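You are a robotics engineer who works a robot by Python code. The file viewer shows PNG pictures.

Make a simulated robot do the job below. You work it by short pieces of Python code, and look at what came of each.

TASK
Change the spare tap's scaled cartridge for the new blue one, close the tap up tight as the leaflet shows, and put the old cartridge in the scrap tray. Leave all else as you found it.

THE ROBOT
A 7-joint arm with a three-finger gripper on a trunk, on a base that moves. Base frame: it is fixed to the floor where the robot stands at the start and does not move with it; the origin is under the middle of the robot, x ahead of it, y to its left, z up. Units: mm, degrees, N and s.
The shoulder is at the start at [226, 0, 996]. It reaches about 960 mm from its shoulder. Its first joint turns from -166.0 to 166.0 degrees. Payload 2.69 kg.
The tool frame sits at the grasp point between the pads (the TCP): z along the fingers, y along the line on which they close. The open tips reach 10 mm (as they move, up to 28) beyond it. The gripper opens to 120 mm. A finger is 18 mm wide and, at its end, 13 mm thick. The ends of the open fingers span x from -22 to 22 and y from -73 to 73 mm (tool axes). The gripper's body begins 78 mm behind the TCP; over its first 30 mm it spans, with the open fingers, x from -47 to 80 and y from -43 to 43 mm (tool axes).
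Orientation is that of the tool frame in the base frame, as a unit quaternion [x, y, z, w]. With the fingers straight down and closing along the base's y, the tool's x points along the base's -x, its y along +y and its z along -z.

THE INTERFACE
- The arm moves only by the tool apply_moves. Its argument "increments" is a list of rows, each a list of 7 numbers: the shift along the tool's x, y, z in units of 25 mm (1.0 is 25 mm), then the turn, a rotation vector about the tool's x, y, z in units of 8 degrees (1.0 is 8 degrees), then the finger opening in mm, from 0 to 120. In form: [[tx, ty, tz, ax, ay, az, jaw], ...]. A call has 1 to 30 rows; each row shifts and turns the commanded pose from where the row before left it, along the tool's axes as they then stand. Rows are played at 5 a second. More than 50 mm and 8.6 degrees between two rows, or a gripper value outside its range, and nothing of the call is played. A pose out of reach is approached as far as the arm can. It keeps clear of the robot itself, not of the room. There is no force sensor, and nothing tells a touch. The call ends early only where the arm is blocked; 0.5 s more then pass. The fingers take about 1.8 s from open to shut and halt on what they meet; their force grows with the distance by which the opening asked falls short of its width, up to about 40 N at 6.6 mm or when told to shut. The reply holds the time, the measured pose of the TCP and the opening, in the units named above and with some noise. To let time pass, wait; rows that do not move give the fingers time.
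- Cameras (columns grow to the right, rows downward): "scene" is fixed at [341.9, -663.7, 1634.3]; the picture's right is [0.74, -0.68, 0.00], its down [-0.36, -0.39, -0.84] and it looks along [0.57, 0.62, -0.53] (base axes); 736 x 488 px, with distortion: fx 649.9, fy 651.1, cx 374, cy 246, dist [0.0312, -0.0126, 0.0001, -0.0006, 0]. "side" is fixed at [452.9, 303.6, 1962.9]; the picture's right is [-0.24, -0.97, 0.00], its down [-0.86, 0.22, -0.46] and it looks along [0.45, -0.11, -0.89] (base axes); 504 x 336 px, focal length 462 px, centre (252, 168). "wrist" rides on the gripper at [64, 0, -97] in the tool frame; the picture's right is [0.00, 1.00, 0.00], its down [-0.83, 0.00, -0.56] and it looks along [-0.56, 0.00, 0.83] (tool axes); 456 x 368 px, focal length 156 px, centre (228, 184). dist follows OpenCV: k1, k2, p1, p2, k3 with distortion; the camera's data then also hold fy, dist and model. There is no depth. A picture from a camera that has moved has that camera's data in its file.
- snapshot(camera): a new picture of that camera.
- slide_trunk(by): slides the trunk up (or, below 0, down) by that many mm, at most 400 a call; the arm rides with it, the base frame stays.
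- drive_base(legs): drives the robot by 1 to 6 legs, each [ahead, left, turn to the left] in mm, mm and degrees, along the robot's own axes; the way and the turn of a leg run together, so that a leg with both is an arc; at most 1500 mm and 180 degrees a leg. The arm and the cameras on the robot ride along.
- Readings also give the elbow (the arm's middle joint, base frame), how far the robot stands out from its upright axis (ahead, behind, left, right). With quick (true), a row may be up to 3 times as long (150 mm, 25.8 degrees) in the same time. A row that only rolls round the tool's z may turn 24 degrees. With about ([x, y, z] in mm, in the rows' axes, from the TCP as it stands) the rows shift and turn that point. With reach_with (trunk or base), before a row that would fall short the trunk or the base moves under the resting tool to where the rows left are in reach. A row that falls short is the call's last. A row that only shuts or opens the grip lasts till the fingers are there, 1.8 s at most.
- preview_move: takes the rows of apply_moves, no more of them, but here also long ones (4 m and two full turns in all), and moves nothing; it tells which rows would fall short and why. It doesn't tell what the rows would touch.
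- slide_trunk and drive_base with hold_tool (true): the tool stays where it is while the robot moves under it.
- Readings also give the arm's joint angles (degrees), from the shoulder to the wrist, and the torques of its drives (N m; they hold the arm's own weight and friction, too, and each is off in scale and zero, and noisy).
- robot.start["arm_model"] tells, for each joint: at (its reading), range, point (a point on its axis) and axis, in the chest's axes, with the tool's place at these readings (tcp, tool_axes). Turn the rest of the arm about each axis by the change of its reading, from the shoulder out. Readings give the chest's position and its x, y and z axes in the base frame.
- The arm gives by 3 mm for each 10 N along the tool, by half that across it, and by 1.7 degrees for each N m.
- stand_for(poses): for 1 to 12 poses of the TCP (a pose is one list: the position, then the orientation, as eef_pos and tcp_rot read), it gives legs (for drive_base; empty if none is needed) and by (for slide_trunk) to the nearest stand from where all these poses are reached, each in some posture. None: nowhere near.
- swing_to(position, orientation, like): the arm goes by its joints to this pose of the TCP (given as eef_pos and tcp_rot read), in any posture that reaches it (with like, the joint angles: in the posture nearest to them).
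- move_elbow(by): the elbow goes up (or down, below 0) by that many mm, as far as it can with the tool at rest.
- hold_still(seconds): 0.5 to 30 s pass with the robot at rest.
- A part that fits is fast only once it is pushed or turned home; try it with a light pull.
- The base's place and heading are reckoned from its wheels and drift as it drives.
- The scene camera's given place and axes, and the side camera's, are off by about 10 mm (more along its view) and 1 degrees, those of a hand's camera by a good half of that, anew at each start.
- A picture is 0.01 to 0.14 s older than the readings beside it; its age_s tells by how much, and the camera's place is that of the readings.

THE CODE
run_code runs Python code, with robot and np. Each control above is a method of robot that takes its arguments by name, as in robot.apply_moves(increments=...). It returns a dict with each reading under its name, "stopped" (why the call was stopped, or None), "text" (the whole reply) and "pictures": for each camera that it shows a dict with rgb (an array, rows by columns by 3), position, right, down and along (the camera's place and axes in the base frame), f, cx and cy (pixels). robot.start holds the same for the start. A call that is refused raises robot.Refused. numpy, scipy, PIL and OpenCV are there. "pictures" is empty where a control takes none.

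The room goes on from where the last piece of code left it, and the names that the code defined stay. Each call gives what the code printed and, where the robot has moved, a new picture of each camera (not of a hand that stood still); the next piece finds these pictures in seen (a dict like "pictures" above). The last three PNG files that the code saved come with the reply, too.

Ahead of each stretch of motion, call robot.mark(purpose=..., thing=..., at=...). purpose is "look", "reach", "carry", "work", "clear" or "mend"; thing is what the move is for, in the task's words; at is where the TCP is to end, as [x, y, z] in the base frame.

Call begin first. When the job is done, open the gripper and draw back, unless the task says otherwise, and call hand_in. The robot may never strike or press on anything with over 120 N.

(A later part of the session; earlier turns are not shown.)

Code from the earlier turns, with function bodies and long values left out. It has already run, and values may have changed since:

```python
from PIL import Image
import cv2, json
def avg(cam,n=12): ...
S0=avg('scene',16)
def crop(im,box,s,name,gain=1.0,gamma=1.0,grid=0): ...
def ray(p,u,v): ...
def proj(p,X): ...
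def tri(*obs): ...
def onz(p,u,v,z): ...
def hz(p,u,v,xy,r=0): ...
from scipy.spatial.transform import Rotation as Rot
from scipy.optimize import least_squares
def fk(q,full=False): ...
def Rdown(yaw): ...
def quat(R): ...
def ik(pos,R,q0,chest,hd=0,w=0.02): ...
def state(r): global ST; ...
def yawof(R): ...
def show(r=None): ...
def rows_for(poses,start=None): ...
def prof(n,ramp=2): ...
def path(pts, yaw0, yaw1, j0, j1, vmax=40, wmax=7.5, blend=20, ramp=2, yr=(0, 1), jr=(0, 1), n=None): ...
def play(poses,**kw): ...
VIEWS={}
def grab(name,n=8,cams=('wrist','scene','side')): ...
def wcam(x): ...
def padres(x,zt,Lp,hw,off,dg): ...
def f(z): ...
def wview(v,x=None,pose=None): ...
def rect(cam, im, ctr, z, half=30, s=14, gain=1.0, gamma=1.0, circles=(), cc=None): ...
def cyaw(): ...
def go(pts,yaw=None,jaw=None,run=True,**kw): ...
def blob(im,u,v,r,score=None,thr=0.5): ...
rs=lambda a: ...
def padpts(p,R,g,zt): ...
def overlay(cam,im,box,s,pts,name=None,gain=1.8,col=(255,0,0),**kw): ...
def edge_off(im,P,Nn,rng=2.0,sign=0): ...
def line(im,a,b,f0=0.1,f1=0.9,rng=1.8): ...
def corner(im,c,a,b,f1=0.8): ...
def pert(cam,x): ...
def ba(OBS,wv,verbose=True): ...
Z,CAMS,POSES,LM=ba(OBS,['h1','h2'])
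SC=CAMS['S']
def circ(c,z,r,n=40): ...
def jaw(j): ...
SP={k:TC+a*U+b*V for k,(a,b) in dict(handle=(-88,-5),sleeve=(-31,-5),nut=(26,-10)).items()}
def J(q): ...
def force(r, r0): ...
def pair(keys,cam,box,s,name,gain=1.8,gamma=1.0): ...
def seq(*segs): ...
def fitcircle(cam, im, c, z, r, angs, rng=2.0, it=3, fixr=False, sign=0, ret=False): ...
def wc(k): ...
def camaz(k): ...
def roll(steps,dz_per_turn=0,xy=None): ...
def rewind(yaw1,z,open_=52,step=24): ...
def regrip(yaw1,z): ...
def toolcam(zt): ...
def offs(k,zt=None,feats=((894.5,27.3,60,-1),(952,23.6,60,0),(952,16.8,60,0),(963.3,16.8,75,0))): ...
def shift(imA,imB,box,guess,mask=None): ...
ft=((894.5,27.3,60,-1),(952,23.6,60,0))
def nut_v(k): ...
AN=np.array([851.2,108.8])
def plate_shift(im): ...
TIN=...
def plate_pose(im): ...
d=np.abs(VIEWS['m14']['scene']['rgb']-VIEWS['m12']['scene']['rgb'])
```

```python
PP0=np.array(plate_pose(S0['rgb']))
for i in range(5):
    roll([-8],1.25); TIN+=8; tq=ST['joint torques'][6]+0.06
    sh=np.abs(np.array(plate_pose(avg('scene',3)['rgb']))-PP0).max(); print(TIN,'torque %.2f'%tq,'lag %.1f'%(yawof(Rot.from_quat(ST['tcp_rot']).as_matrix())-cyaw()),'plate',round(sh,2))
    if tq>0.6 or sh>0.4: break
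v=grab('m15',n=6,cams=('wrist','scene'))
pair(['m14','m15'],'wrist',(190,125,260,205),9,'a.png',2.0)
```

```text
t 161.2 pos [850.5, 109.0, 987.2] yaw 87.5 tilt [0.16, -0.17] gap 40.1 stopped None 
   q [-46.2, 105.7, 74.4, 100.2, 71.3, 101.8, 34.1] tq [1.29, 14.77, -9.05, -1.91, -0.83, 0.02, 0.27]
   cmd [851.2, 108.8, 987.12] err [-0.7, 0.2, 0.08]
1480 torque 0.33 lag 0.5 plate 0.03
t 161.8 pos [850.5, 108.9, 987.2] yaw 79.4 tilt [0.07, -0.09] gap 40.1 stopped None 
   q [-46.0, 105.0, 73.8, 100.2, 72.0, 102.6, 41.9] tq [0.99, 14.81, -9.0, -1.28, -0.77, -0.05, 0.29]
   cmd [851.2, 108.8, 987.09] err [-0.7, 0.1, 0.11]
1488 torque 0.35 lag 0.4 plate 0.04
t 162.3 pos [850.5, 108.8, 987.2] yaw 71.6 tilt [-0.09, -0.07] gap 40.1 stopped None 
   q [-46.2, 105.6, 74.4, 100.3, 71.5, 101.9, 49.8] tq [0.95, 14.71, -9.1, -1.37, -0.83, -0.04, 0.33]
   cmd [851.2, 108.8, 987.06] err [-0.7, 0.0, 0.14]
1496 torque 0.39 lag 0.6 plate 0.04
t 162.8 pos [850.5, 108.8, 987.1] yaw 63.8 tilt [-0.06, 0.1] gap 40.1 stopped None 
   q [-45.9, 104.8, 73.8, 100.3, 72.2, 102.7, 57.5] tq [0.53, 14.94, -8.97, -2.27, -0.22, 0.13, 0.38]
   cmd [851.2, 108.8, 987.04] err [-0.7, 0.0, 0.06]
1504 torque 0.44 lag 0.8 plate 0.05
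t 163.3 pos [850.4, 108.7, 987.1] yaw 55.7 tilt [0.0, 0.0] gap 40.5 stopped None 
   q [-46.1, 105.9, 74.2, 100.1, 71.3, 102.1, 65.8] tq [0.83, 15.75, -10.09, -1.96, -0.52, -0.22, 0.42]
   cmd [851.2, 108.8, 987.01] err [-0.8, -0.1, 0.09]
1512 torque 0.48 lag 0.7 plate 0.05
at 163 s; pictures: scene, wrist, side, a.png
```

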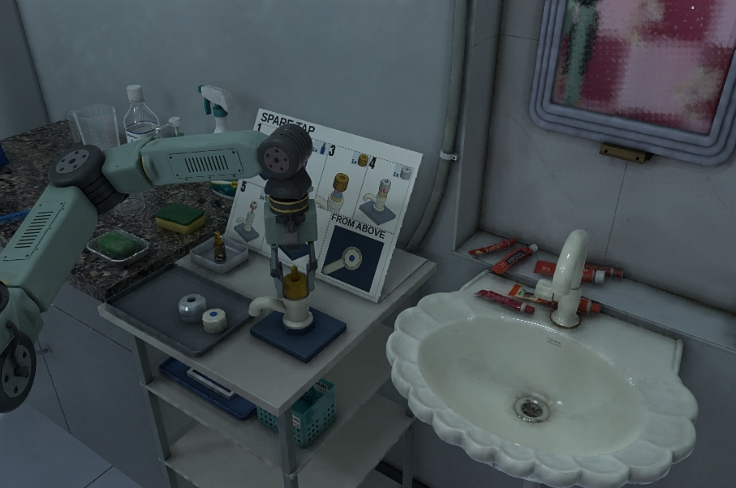

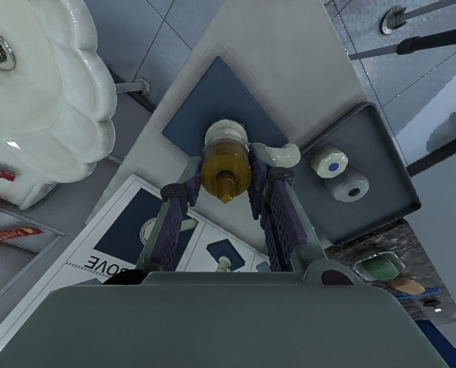

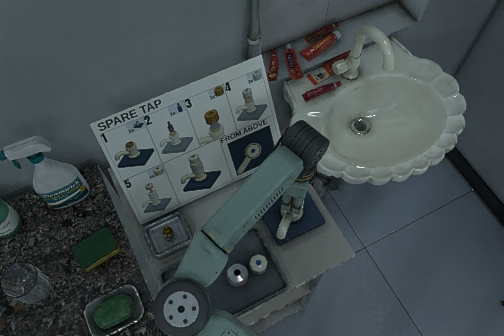

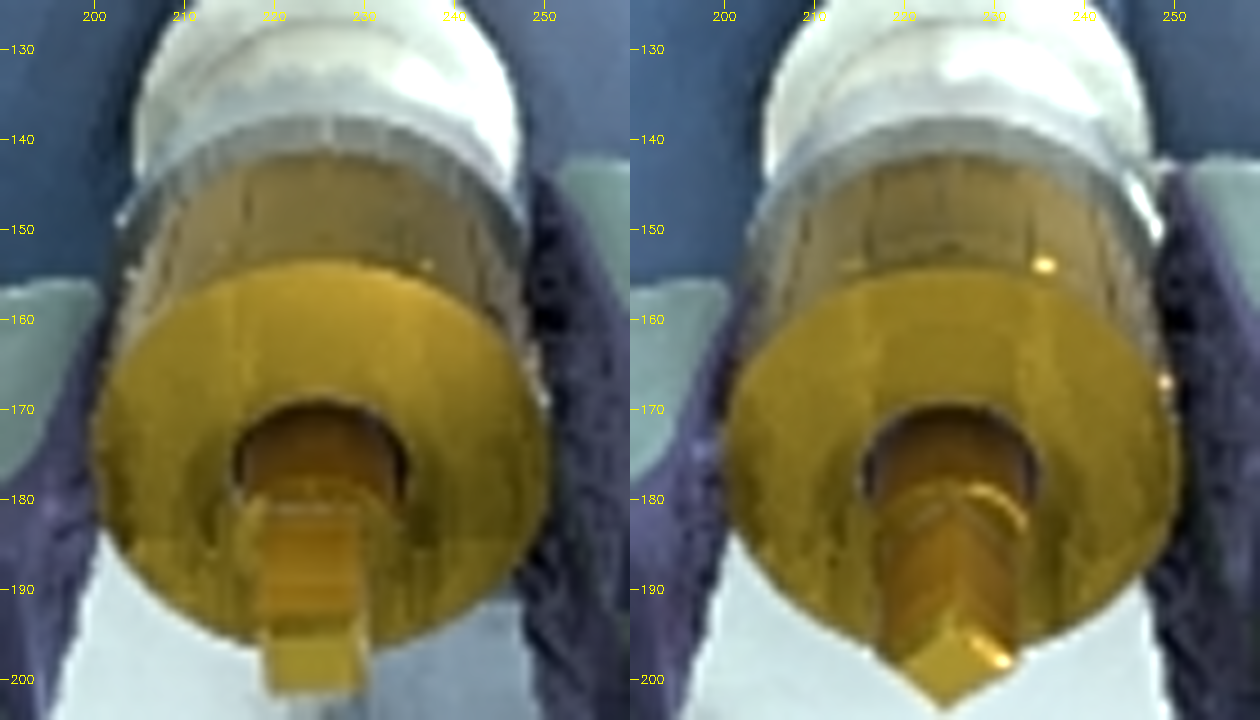

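```python
for i in range(3):
    roll([-7,-7],1.25); TIN+=14; tq=ST['joint torques'][6]+0.06
    sh=np.abs(np.array(plate_pose(avg('scene',3)['rgb']))-PP0).max(); print(TIN,'torque %.2f'%tq,'lag %.1f'%(yawof(Rot.from_quat(ST['tcp_rot']).as_matrix())-cyaw()),'plate',round(sh,2))
    if tq>0.68 or sh>0.4: break
v=grab('m16',n=6,cams=('wrist','scene'))
pair(['m15','m16'],'wrist',(190,125,260,205),9,'a.png',2.0)
```

```text
t 164.0 pos [850.4, 108.7, 987.1] yaw 41.8 tilt [0.21, 0.08] gap 40.5 stopped None 
   q [-45.7, 104.5, 73.2, 100.1, 72.4, 103.4, 79.2] tq [0.53, 15.32, -9.04, -2.48, -0.05, 0.18, 0.5]
   cmd [851.2, 108.8, 986.96] err [-0.8, -0.1, 0.14]
1526 torque 0.56 lag 0.8 plate 0.07
t 164.7 pos [850.7, 108.9, 987.1] yaw 28.1 tilt [0.08, 0.14] gap 40.5 stopped None 
   q [-46.2, 106.0, 74.6, 100.2, 71.2, 101.7, 93.4] tq [0.92, 15.14, -9.14, -2.48, -0.14, 0.11, 0.57]
   cmd [851.2, 108.8, 986.91] err [-0.5, 0.1, 0.19]
1540 torque 0.63 lag 1.1 plate 0.04
t 165.4 pos [849.9, 107.1, 986.7] yaw 13.9 tilt [0.24, -0.09] gap 40.5 stopped None 
   q [-45.9, 104.5, 73.4, 100.4, 72.5, 103.0, 107.1] tq [-0.15, 14.96, -8.72, -1.7, -0.35, 0.59, 0.39]
   cmd [851.2, 108.8, 986.86] err [-1.3, -1.7, -0.16]
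1554 torque 0.45 lag 0.9 plate 0.04
at 165 s; pictures: scene, wrist, side, a.png
```

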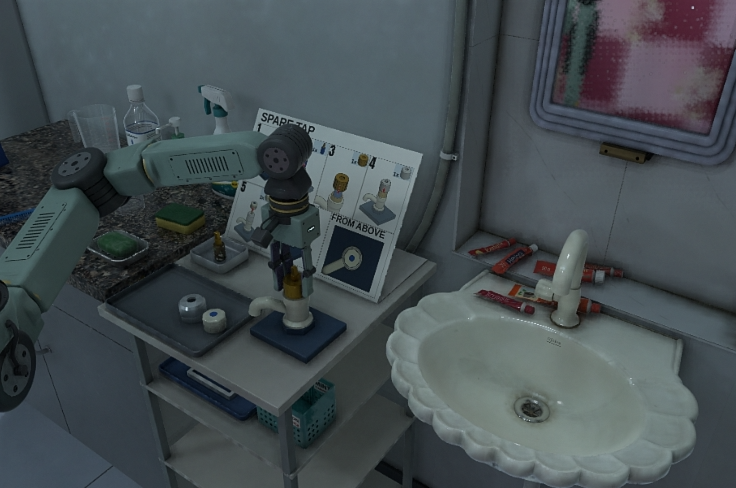

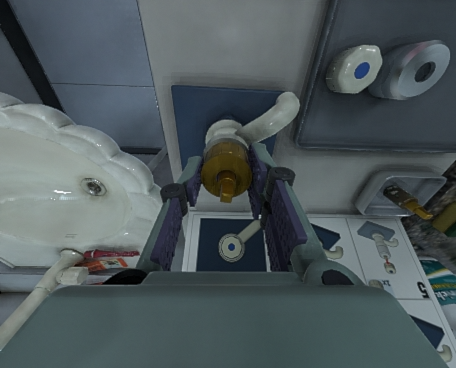

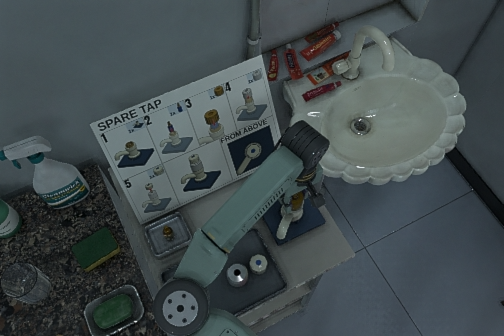

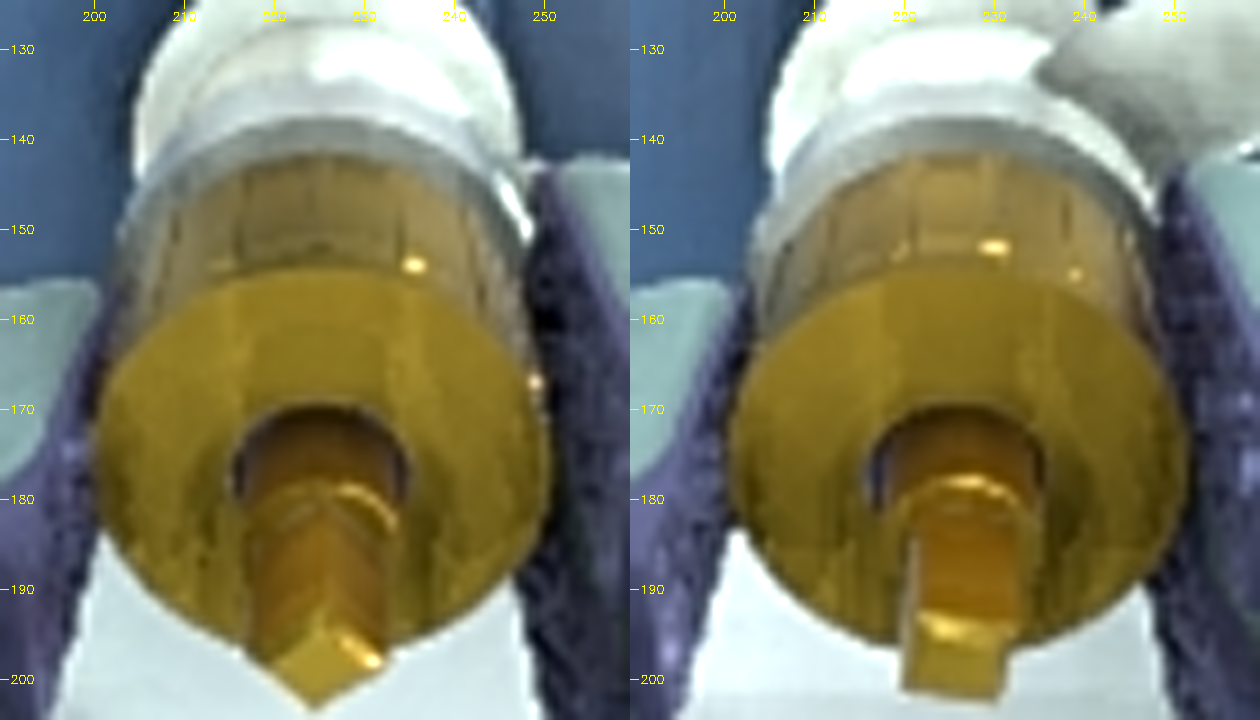

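```python
robot.mark(purpose='clear',thing='brass nut',at=[*AN,1050])
jaw(58); v=grab('m17',n=8,cams=('wrist',))
robot.mark(purpose='reach',thing='chrome sleeve',at=[*SP['sleeve'],903])
SS=SP['sleeve']+np.array([0.8,1.3])
go([(*AN,1070),(*SS,1020),(*SS,903.5)],yaw=103,jaw=64,blend=32,vmax=34,wmax=8.3,ramp=2,jr=(0.2,0.6),yr=(0.05,0.8))
v=grab('p1',n=6)
pair(['s5','p1'],'wrist',(180,120,270,220),7,'a.png',1.6)
pair(['s4','p1'],'scene',(275,255,315,305),14,'b.png',1.9)
crop(VIEWS['m17']['wrist']['rgb'],(190,125,260,210),10,'c.png',2.0,grid=10)
```

```text
t 166.1 pos [851.8, 108.5, 986.5] yaw 12.7 tilt [0.24, -0.09] gap 57.7 stopped None 
   q [-46.0, 104.4, 73.2, 100.5, 72.5, 103.1, 108.1] tq [-0.27, 15.16, -8.52, -2.97, 0.01, 0.03, -0.03]
   cmd [851.2, 108.8, 986.86] err [0.6, -0.3, -0.36]
t 170.0 pos [733.1, 276.4, 903.8] yaw 102.6 tilt [-0.11, 0.23] gap 63.9 stopped None 
   q [-83.4, 106.8, 79.9, 126.0, 70.5, 88.3, 33.4] tq [-0.06, 11.86, -7.68, -3.57, 0.04, -0.07, -0.02]
   cmd [732.74, 277.31, 903.5] err [0.36, -0.91, 0.3]
at 170 s; pictures: scene, wrist, side, a.png, b.png, c.png
```

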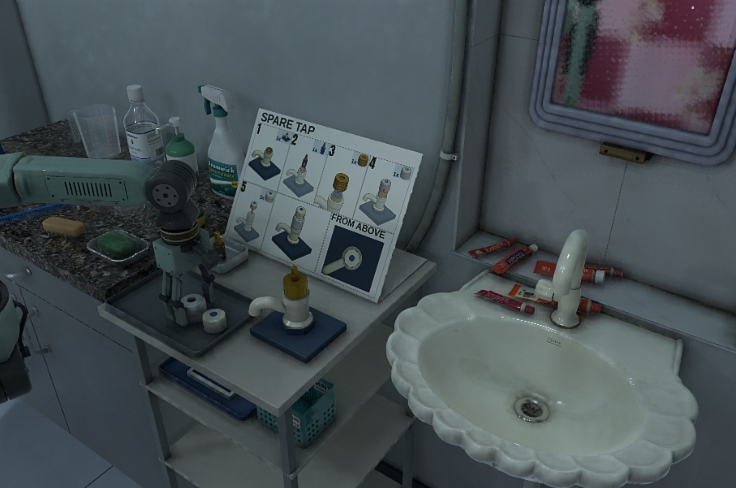

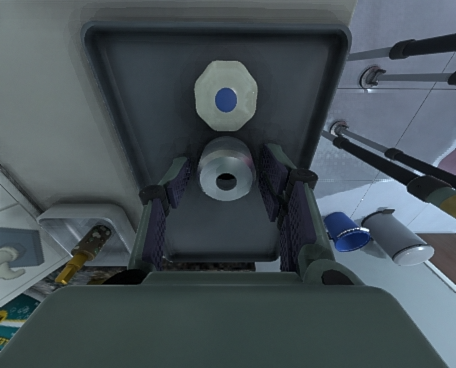

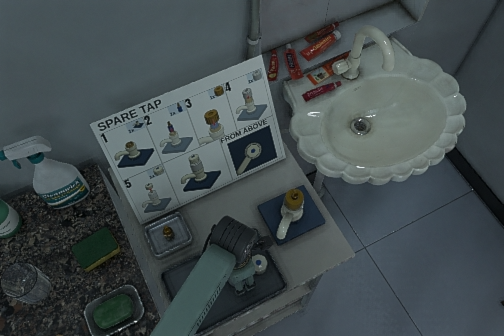

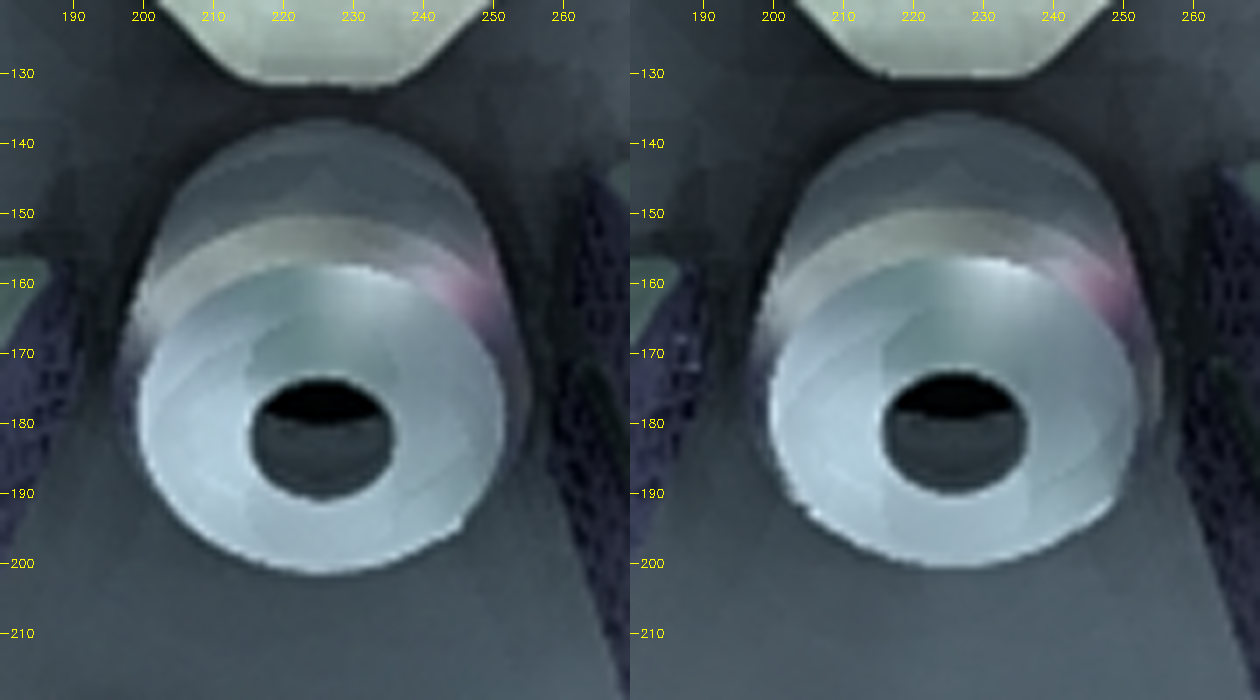

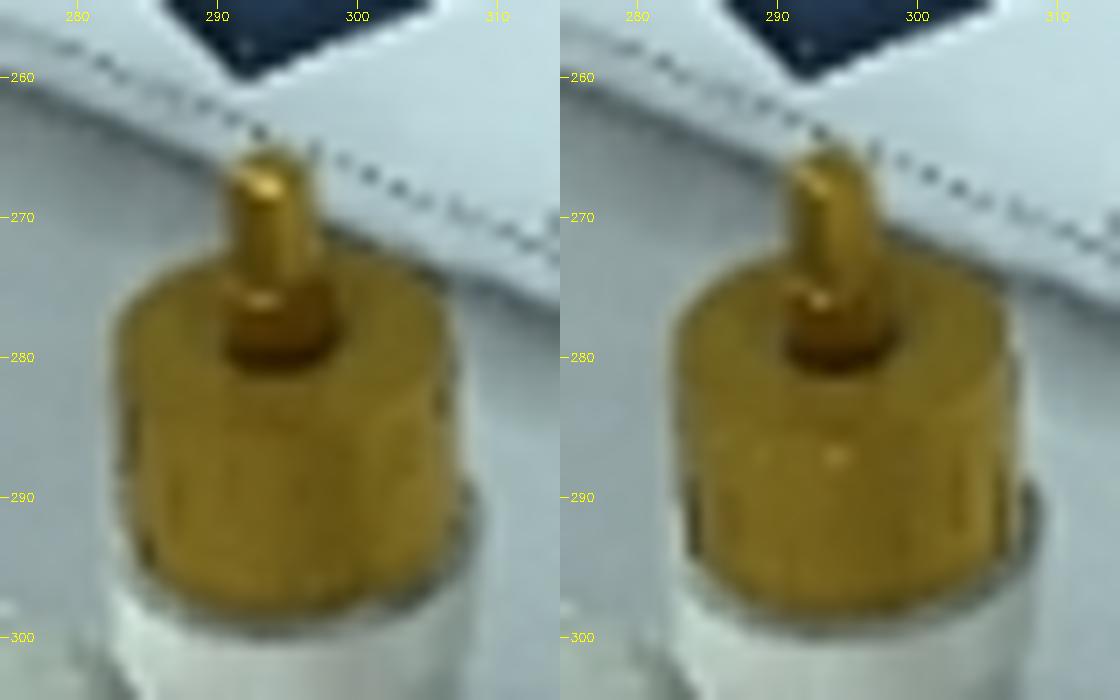

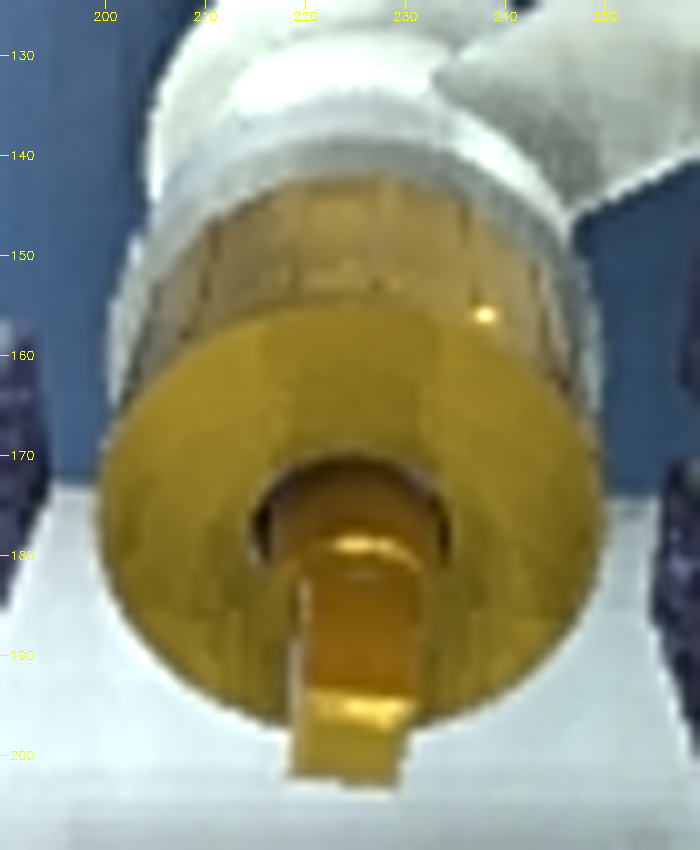

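```python
SS2=SS+np.array([0.0,-0.5])
play([(np.array([*SS2,903.3]),Rdown(103),56),(np.array([*SS2,903.3]),Rdown(103),0)])
v=grab('p2',n=4,cams=('wrist',))
AS=np.array([851.1,108.6])
robot.mark(purpose='carry',thing='chrome sleeve',at=[*AS,991])
go([(*SS2,1050),(*AS,1090),(*AS,1026)],blend=36,vmax=34,ramp=3); REF=dict(ST)
v=grab('p3',n=8,cams=('wrist','scene'))
pair(['s3','p2','p3'],'wrist',(192,105,260,205),6,'a.png',1.6)
pair(['s3','p3'],'scene',(265,240,325,320),10,'b.png',1.9)
for k in ('s2','s3','p3'): print(k,VIEWS[k]['st']['eef_pos'][2],offs(k,feats=ft).tolist())
```

```text
t 171.5 pos [733.3, 275.6, 902.3] yaw 103.1 tilt [-0.18, 0.14] gap 48.5 stopped None 
   q [-83.4, 106.9, 79.9, 126.1, 70.4, 88.2, 32.7] tq [-0.43, 12.18, -7.85, -3.36, 0.0, 0.0, -0.06]
   cmd [732.74, 276.81, 903.3] err [0.56, -1.21, -1.0]
t 174.9 pos [848.2, 106.0, 1025.5] yaw 103.1 tilt [-0.16, -0.02] gap 48.5 stopped None 
   q [-47.1, 115.7, 77.3, 96.5, 62.7, 98.7, 22.2] tq [-0.53, 14.51, -8.26, -4.41, -0.04, 0.03, -0.03]
   cmd [851.1, 108.6, 1026.0] err [-2.9, -2.6, -0.5]
s2 991.1 [[-0.62, 0.61], [-0.1, 0.29]]
s3 1000.3 [[-0.62, 0.23], [-0.56, -0.07]]
p3 1025.5 [[0.02, -1.47], [0.72, -0.11]]
at 175 s; pictures: scene, wrist, side, a.png, b.png
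```

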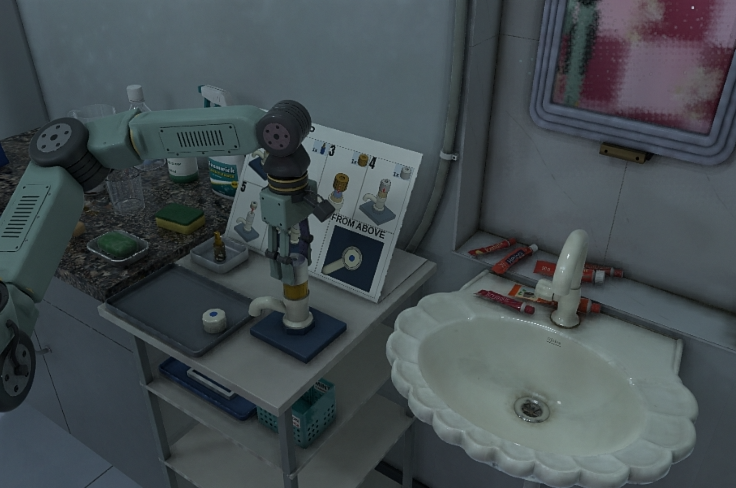

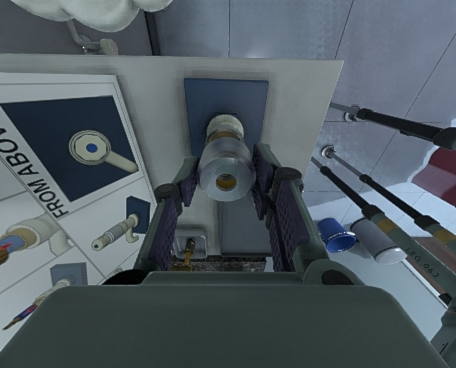

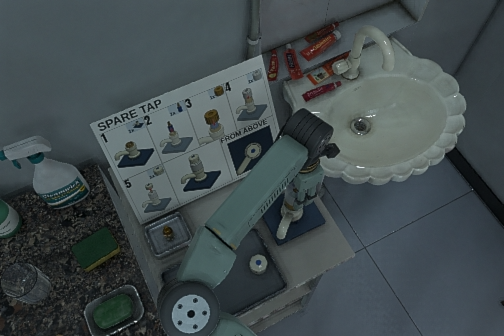

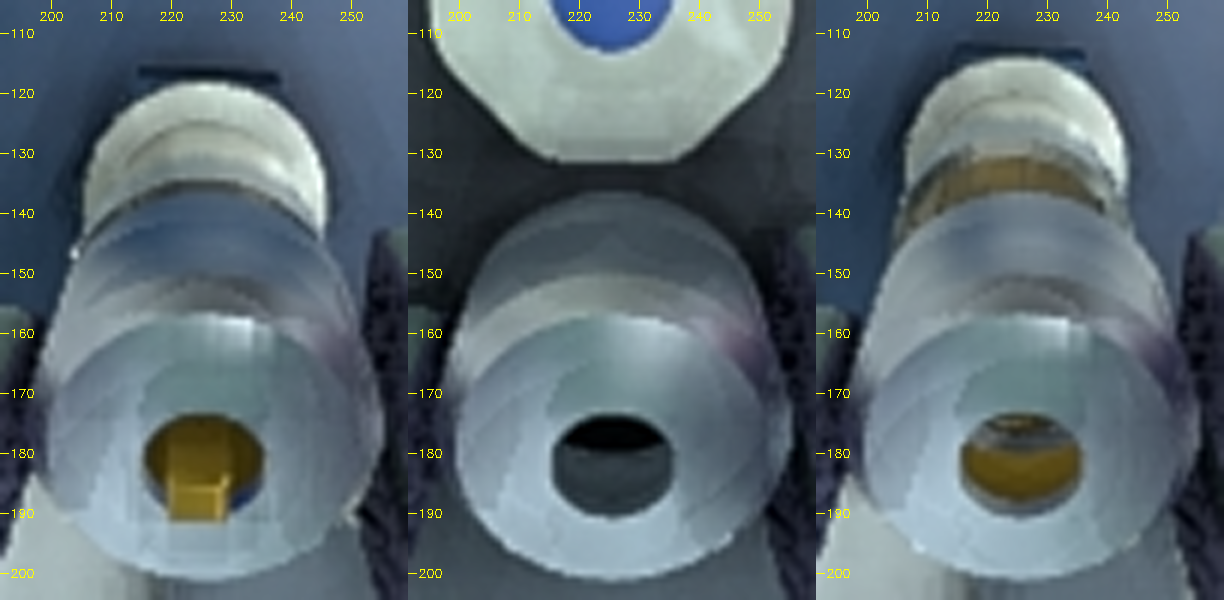

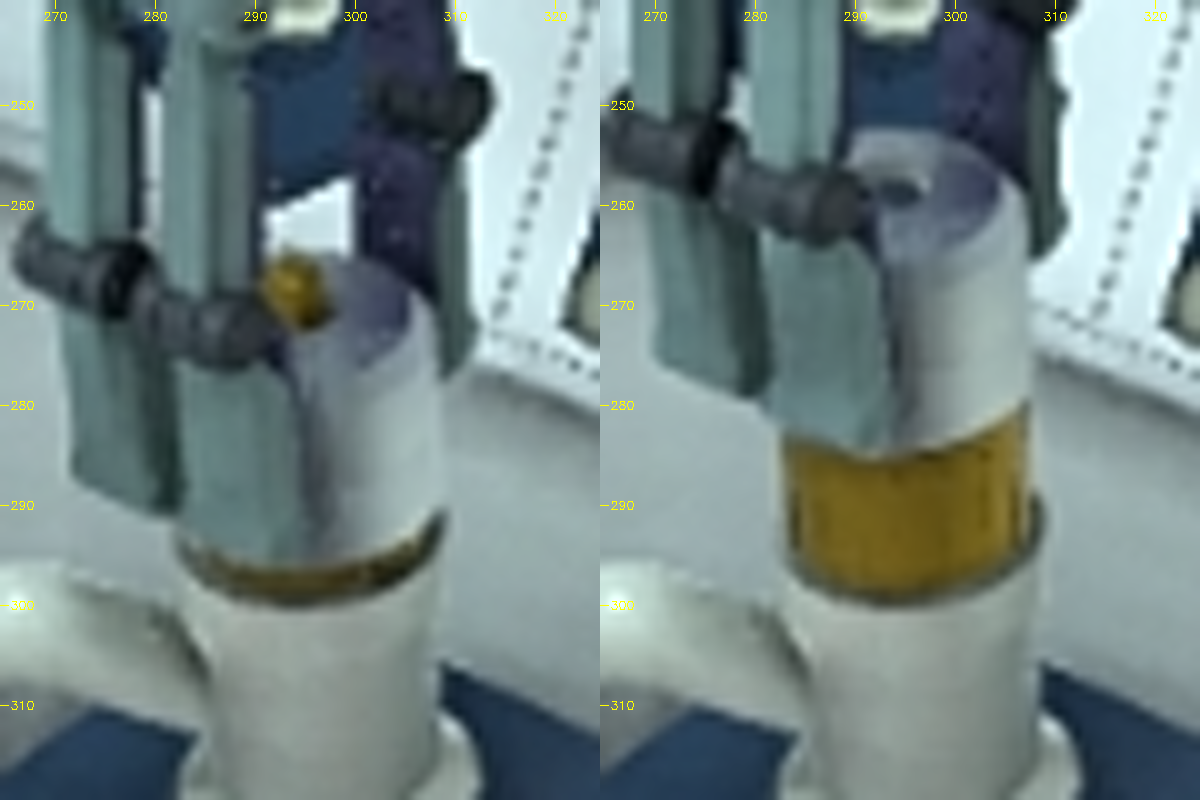

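```python
A=VIEWS['s3']['scene']['rgb'];B=VIEWS['p3']['scene']['rgb']
for box,z in (((268,263,290,275),1020),((273,276,293,290),990),((266,205,290,236),1110)):
    sh=shift(A,B,box,(proj(SC,[851,108,z+25.2])-proj(SC,[851,108,z]))[0]); Jm=np.stack([(proj(SC,np.array([840,95,z+12])+e)-proj(SC,[840,95,z+12]))[0] for e in np.eye(3)],1)
    print(sh,'left over after dz=25.2:',sh-Jm[:,2]*25.2,Jm.round(2).tolist())
# hand camera pose from fixed landmarks, relative to the reference picture
def lms(k):
    c=wview(VIEWS[k]); im=VIEWS[k]['wrist']['rgb']; P={n:proj(c,LM[n])[0] for n in LM}; sqBL=proj(c,LM['sqBR']+LM['sqTL']-LM['sqTR'])[0]; o={}
    o['sqBR']=corner(im,P['sqBR'],P['sqTR'],sqBL,0.6); o['sqTL']=corner(im,P['sqTL'],P['sqTR'],sqBL,0.6); o['ldot']=blob(im,*P['ldot'],9,rs)[0]
    o['plFR']=corner(im,P['plFR'],P['plBR'],P['plFL'],0.6); o['plBR']=corner(im,P['plBR'],P['plFR'],P['plBL'],0.6); o['tabFR']=corner(im,P['tabFR'],P['tabBR'],proj(c,LM['tabFR']+[-40,170,0])[0],0.4)
    return o
def pnp(k):
    o=lms(k); p0,R0=VIEWS[k]['cmd'][:2]
    def f(x):
        c=wview(None,pose=(p0+x[:3],Rot.from_rotvec(np.radians(x[3:])).as_matrix()@R0)); return np.r_[np.concatenate([proj(c,LM[n])[0]-o[n] for n in o]),x[3:]*0.4]
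    s=least_squares(f,np.zeros(6),loss='soft_l1',f_scale=0.5); R=Rot.from_rotvec(np.radians(s.x[3:])).as_matrix()@R0
    return p0+s.x[:3],s.x[3:],(p0+s.x[:3]+R[:,2]*38)[:2],s.fun[:-3].round(1)
for k in ('s2','s3','n4','m13','p3'): print(k,*pnp(k))
for k in ('n4','m13','p3'): print(k,offs(k,feats=((953.5,20.4,50,0),)).tolist())
```

```text
[ -1.57 -12.11] left over after dz=25.2: [-0.66  0.4 ] [[0.49, -0.35, -0.04], [-0.22, -0.25, -0.5]]
[ -1.28 -12.6 ] left over after dz=25.2: [-0.4  -0.45] [[0.48, -0.35, -0.03], [-0.22, -0.25, -0.48]]
[ -1.25 -14.2 ] left over after dz=25.2: [-0.25 -0.49] [[0.51, -0.37, -0.04], [-0.21, -0.23, -0.54]]
s2 [851.7  106.07 991.92] [ 0.14 -0.24  0.05] [851.86 106.16] [-0.1 -0.1 -0.1  0.   0.3  0.   0.  -0.3 -0.1  0.2  0.   0.1]
s3 [ 851.06  106.24 1000.79] [ 0.08 -0.22 -0.05] [851.21 106.3 ] [-0.1 -0.2 -0.1  0.1  0.3  0.  -0.  -0.2 -0.   0.2  0.   0.1]
n4 [851.4  107.16 989.18] [ 0.21 -0.05  0.1 ] [851.44 107.31] [-0.1 -0.1 -0.1  0.1  0.3 -0.  -0.  -0.  -0.1  0.1  0.   0. ]
m13 [851.18 107.52 987.76] [-0.11 -0.05  0.58] [851.21 107.45] [-0.1 -0.1 -0.   0.   0.1 -0.  -0.  -0.2 -0.   0.2  0.   0. ]
p3 [ 850.26  105.81 1026.01] [0.14 0.2  0.27] [850.13 105.9 ] [ 0.1 -0.1  0.  -0.1 -0.3  0.1  0.1  0.2  0.2  0.2 -0.1 -0.3]
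n4 [[0.38, 0.42]]
m13 [[0.85, 0.13]]
p3 [[0.03, -1.67]]
at 175 s; pictures: none, as the robot has not moved
```

```python
AS=AS+np.array([1.4,0.6])
robot.mark(purpose='work',thing='chrome sleeve',at=[*AS,990])
play([(np.array([*AS,z]),Rdown(103),0) for z in (1024.5,1022,1019.5,1017,1015)]); F=force(ST,REF); print(F)
if F[0][2]>-4:
    AS=AS-np.clip(F[0][:2],-3,3)*0.15
    play([(np.array([*AS,z]),Rdown(103),0) for z in (1011,1006,1001,997,993.5,991,989)]); F=force(ST,REF); print(F)
v=grab('p4',n=8,cams=('wrist','scene'))
pair(['s2','p4'],'wrist',(192,105,260,205),8,'a.png',1.6)
pair(['s2','p4'],'scene',(265,240,325,320),10,'b.png',1.9)
print(*pnp('p4'))
```

```text
t 176.1 pos [852.8, 108.2, 1015.4] yaw 103.1 tilt [-0.18, 0.14] gap 48.5 stopped None 
   q [-47.2, 114.9, 78.1, 97.1, 63.5, 97.9, 22.2] tq [-0.69, 14.37, -8.13, -3.8, 0.05, -0.12, -0.09]
   cmd [852.5, 109.2, 1015.0] err [0.3, -1.0, 0.4]
(array([ 0.4, -0.3, -1.2]), np.float64(-0.06))
t 177.8 pos [851.9, 107.3, 991.8] yaw 103.1 tilt [-0.16, -0.02] gap 48.5 stopped None 
   q [-47.5, 113.2, 79.8, 99.3, 65.3, 95.7, 21.4] tq [-0.68, 13.74, -6.77, -3.99, 0.46, 0.13, -0.06]
   cmd [852.44, 109.24, 989.0] err [-0.54, -1.94, 2.8]
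(array([ 1.2,  1.1, -3.8]), np.float64(-0.03))
[852.55 106.23 992.13] [0.29 0.21 0.27] [852.41 106.43] [-0.1 -0.2 -0.1  0.   0.2 -0.  -0.   0.1  0.1  0.3  0.  -0.2]
at 178 s; pictures: scene, wrist, side, a.png, b.png
```

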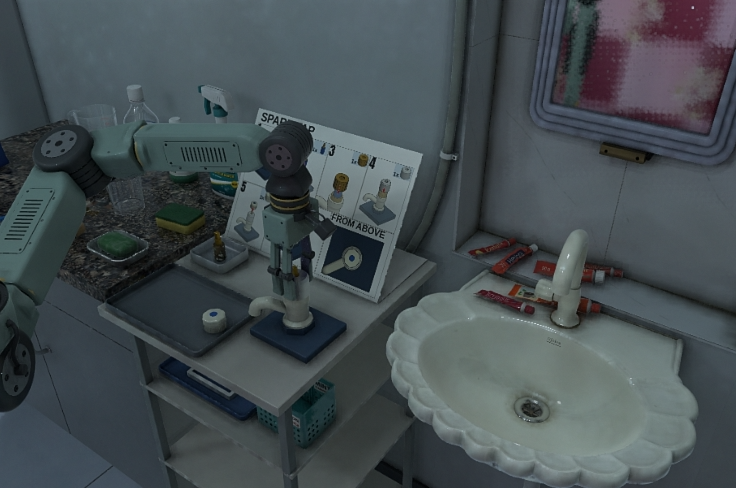

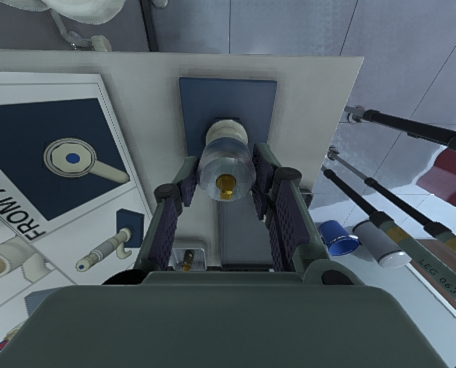

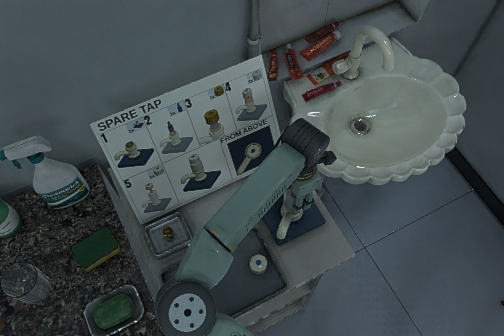

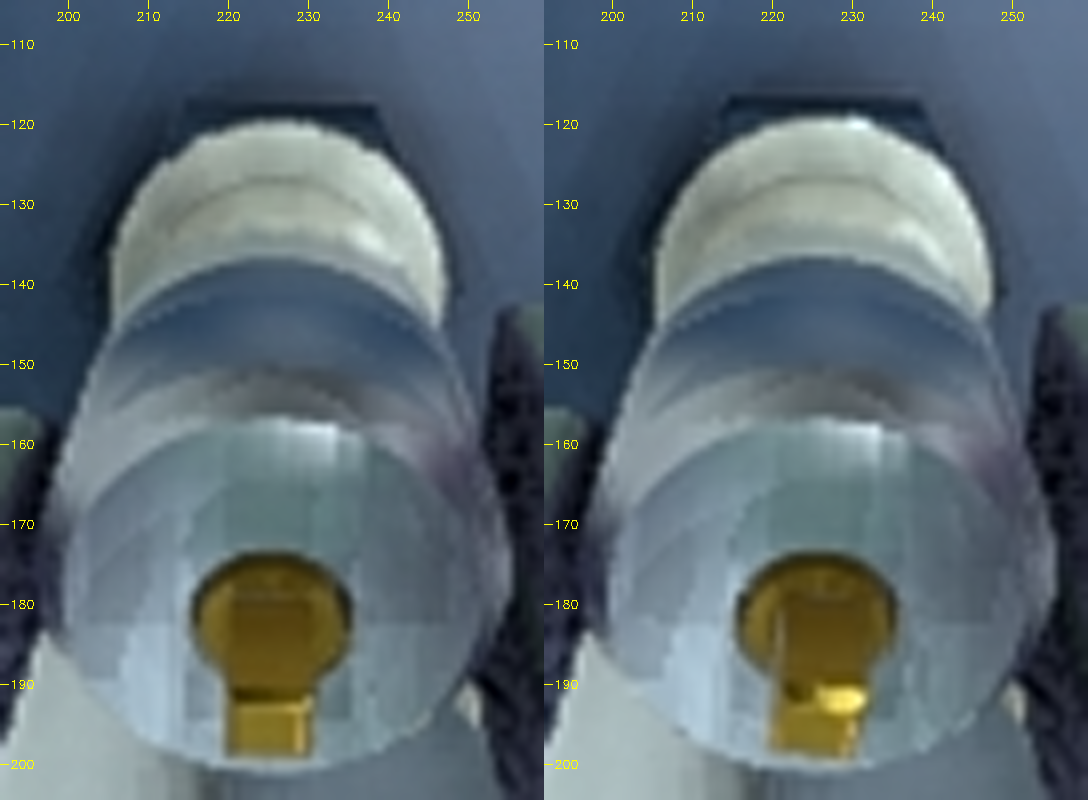

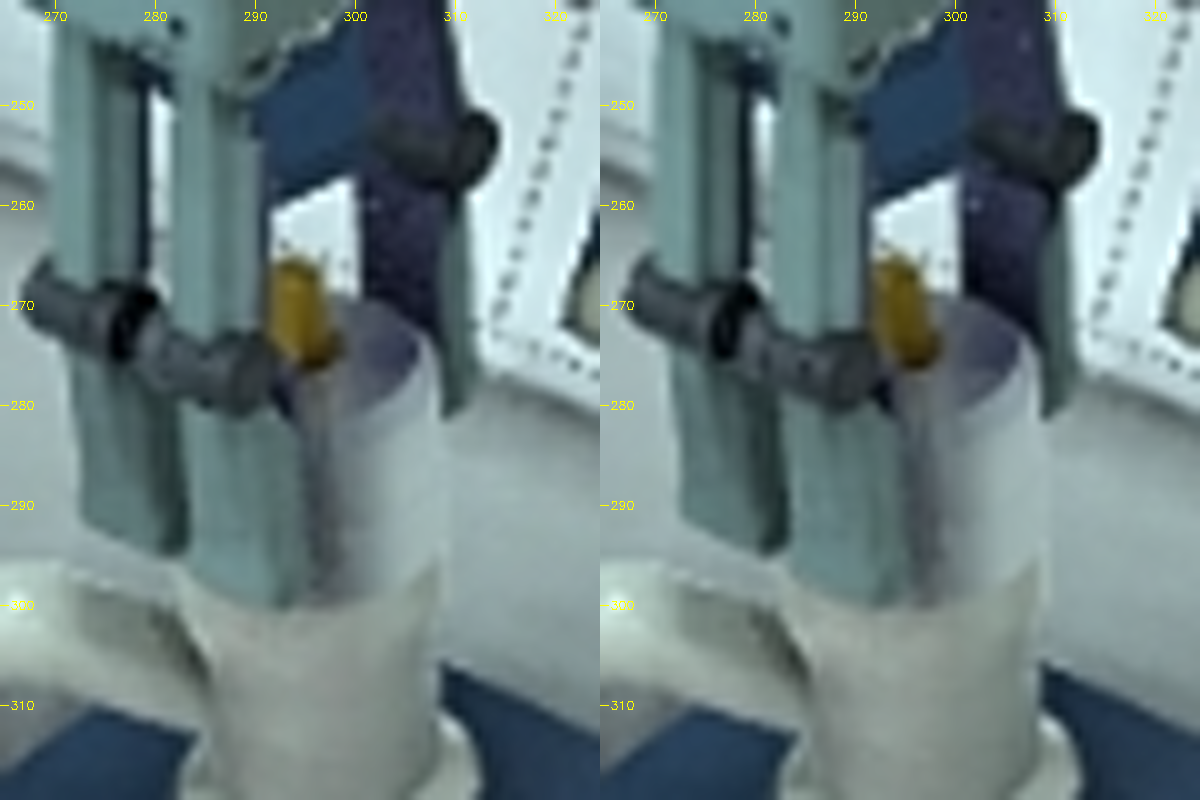

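```python
AS=AS-np.array([0.3,0.3])
play([(np.array([*AS,z]),Rdown(103),0) for z in (987,985.5)]); print(force(ST,REF)); v=grab('p5',n=4,cams=('wrist',)); print(*pnp('p5')[:3])
robot.mark(purpose='clear',thing='chrome sleeve',at=[*AS,1050])
play([(np.array([*AS,991]),Rdown(103),0),(np.array([*AS,991]),Rdown(103),62)])
v=grab('p6',n=12,cams=('wrist','scene'))
def stemrect(k,z=1006.3):
    c=wview(VIEWS[k]); im=VIEWS[k]['wrist']['rgb']; uv=proj(c,[851.3,108,z])[0]
    a=rect(c,im,(851.3,108),z,half=10,s=21,gain=1.9)
    return a
ims=[stemrect(k) for k in ('s1','c1','c12','m15','m17','p6')]
Image.fromarray(np.vstack([np.hstack(ims[:3]),np.hstack(ims[3:])])).save('a.png')
```

```text
t 178.4 pos [851.6, 107.0, 991.9] yaw 103.1 tilt [-0.16, -0.02] gap 48.5 stopped None 
   q [-47.4, 113.2, 79.8, 99.3, 65.3, 95.7, 21.3] tq [0.18, 12.02, -4.57, -1.85, 0.01, 0.03, -0.14]
   cmd [852.14, 108.94, 985.5] err [-0.54, -1.94, 6.4]
(array([ -0.4,  -0.5, -11. ]), np.float64(-0.11))
[852.22 105.62 992.31] [0.31 0.22 0.34] [852.08 105.83]
t 179.2 pos [851.6, 106.9, 991.9] yaw 103.1 tilt [-0.16, -0.02] gap 62.0 stopped None 
   q [-47.5, 113.3, 79.7, 99.4, 65.2, 95.7, 21.2] tq [-0.66, 15.17, -8.51, -3.67, 0.01, -0.08, -0.07]
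   cmd [852.14, 108.94, 991.0] err [-0.54, -2.04, 0.9]
at 179 s; pictures: scene, wrist, side, a.png
```

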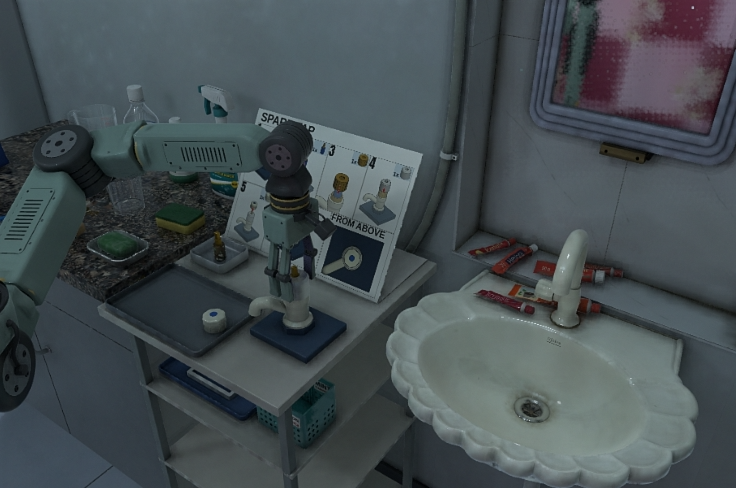

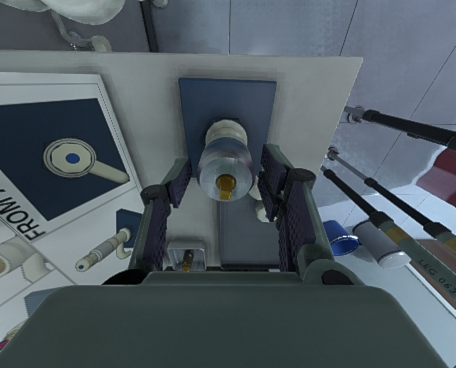

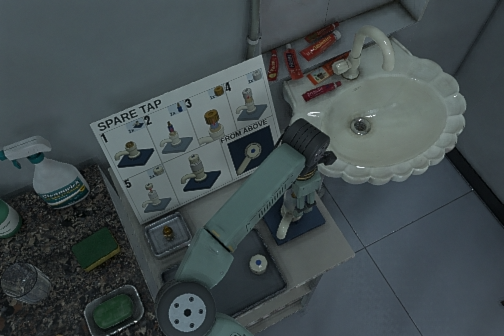

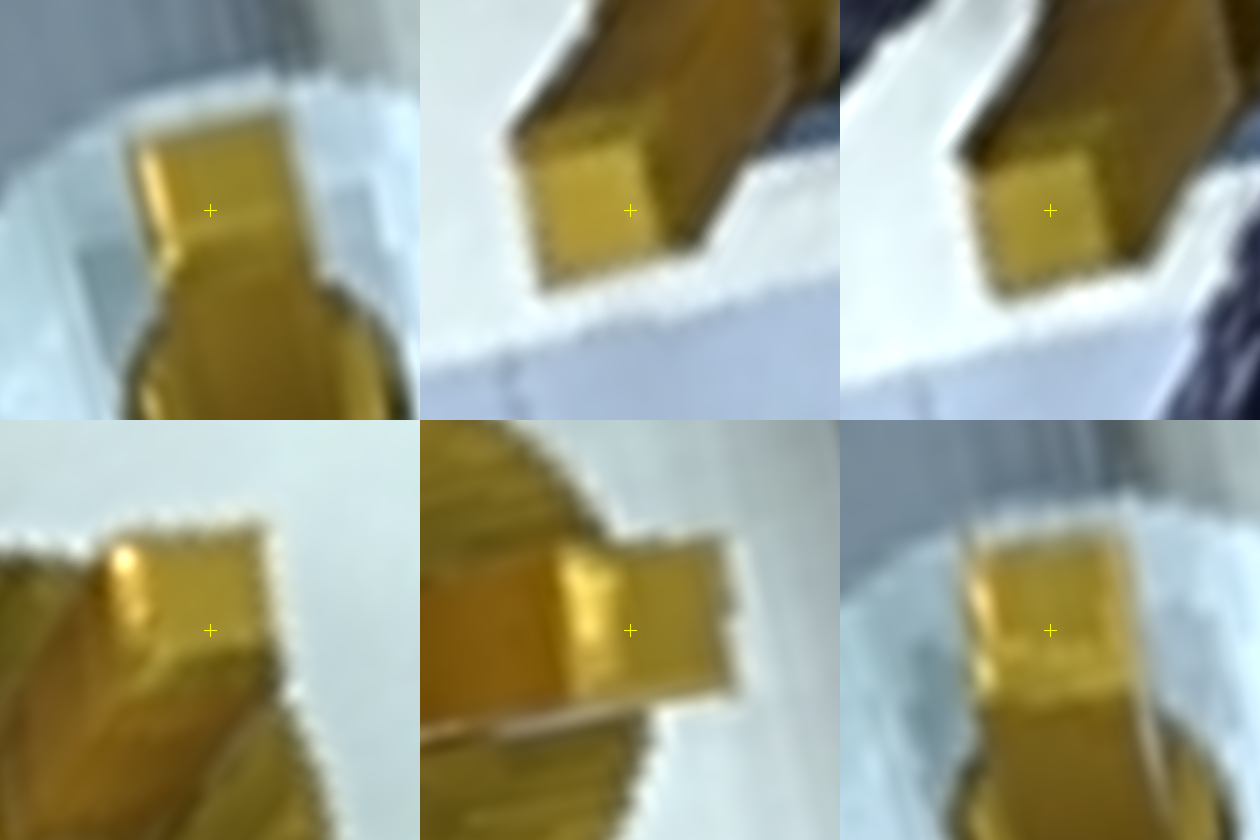

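```python
def ang(a,p,q,mod):
    L=line(cv2.resize(a.astype(np.float32),None,fx=1/7,fy=1/7,interpolation=cv2.INTER_AREA),np.array(p)/7,np.array(q)/7,0.12,0.88,rng=3)
    return round(np.degrees(np.arctan2(L[0],L[1]))%90,1)
print('old',ang(ims[0],(135,138),(283,110),0),ang(ims[1],(85,140),(122,292),0),ang(ims[1],(122,292),(285,250),0))
print('new',ang(ims[3],(110,112),(265,102),0),ang(ims[3],(268,105),(278,260),0),ang(ims[4],(310,118),(318,270),0),ang(ims[5],(125,114),(285,102),0))
HP=SP['handle']+np.array([0.4,1.3])
robot.mark(purpose='reach',thing='tap handle',at=[*HP,900])
go([(*AS,1070),(*HP,1030),(*HP,899.5)],jaw=58,blend=32,vmax=34,ramp=3,jr=(0.3,0.6))
v=grab('q1',n=6)
pair(['h7','q1'],'wrist',(180,120,270,220),7,'a.png',1.8)
pair(['h6','q1'],'scene',(272,255,318,310),13,'b.png',1.9)
for k in ('h4','h7','q1'): print(k,blob(VIEWS[k]['wrist']['rgb'],226,179,12,rs))
```

```text
old 11.6 11.0 16.0
new 2.5 9.3 3.2 10.1
t 182.3 pos [745.7, 220.9, 900.0] yaw 103.1 tilt [-0.09, 0.07] gap 58.0 stopped None 
   q [-74.0, 103.1, 78.9, 126.2, 72.9, 91.0, 23.0] tq [-0.7, 12.21, -8.09, -2.6, -0.05, -0.11, -0.1]
   cmd [745.37, 221.82, 899.5] err [0.33, -0.92, 0.5]
h4 ((225.38450050354004, 178.75579833984375), (14.310368537902832, 16.99052619934082, 91.76835632324219))
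h7 ((225.40589237213135, 178.6902093887329), (14.291593551635742, 16.905994415283203, 91.42525482177734))
q1 ((225.91781044006348, 179.39892768859863), (14.190241813659668, 16.7381649017334, 92.260986328125))
at 182 s; pictures: scene, wrist, side, a.png, b.png
```

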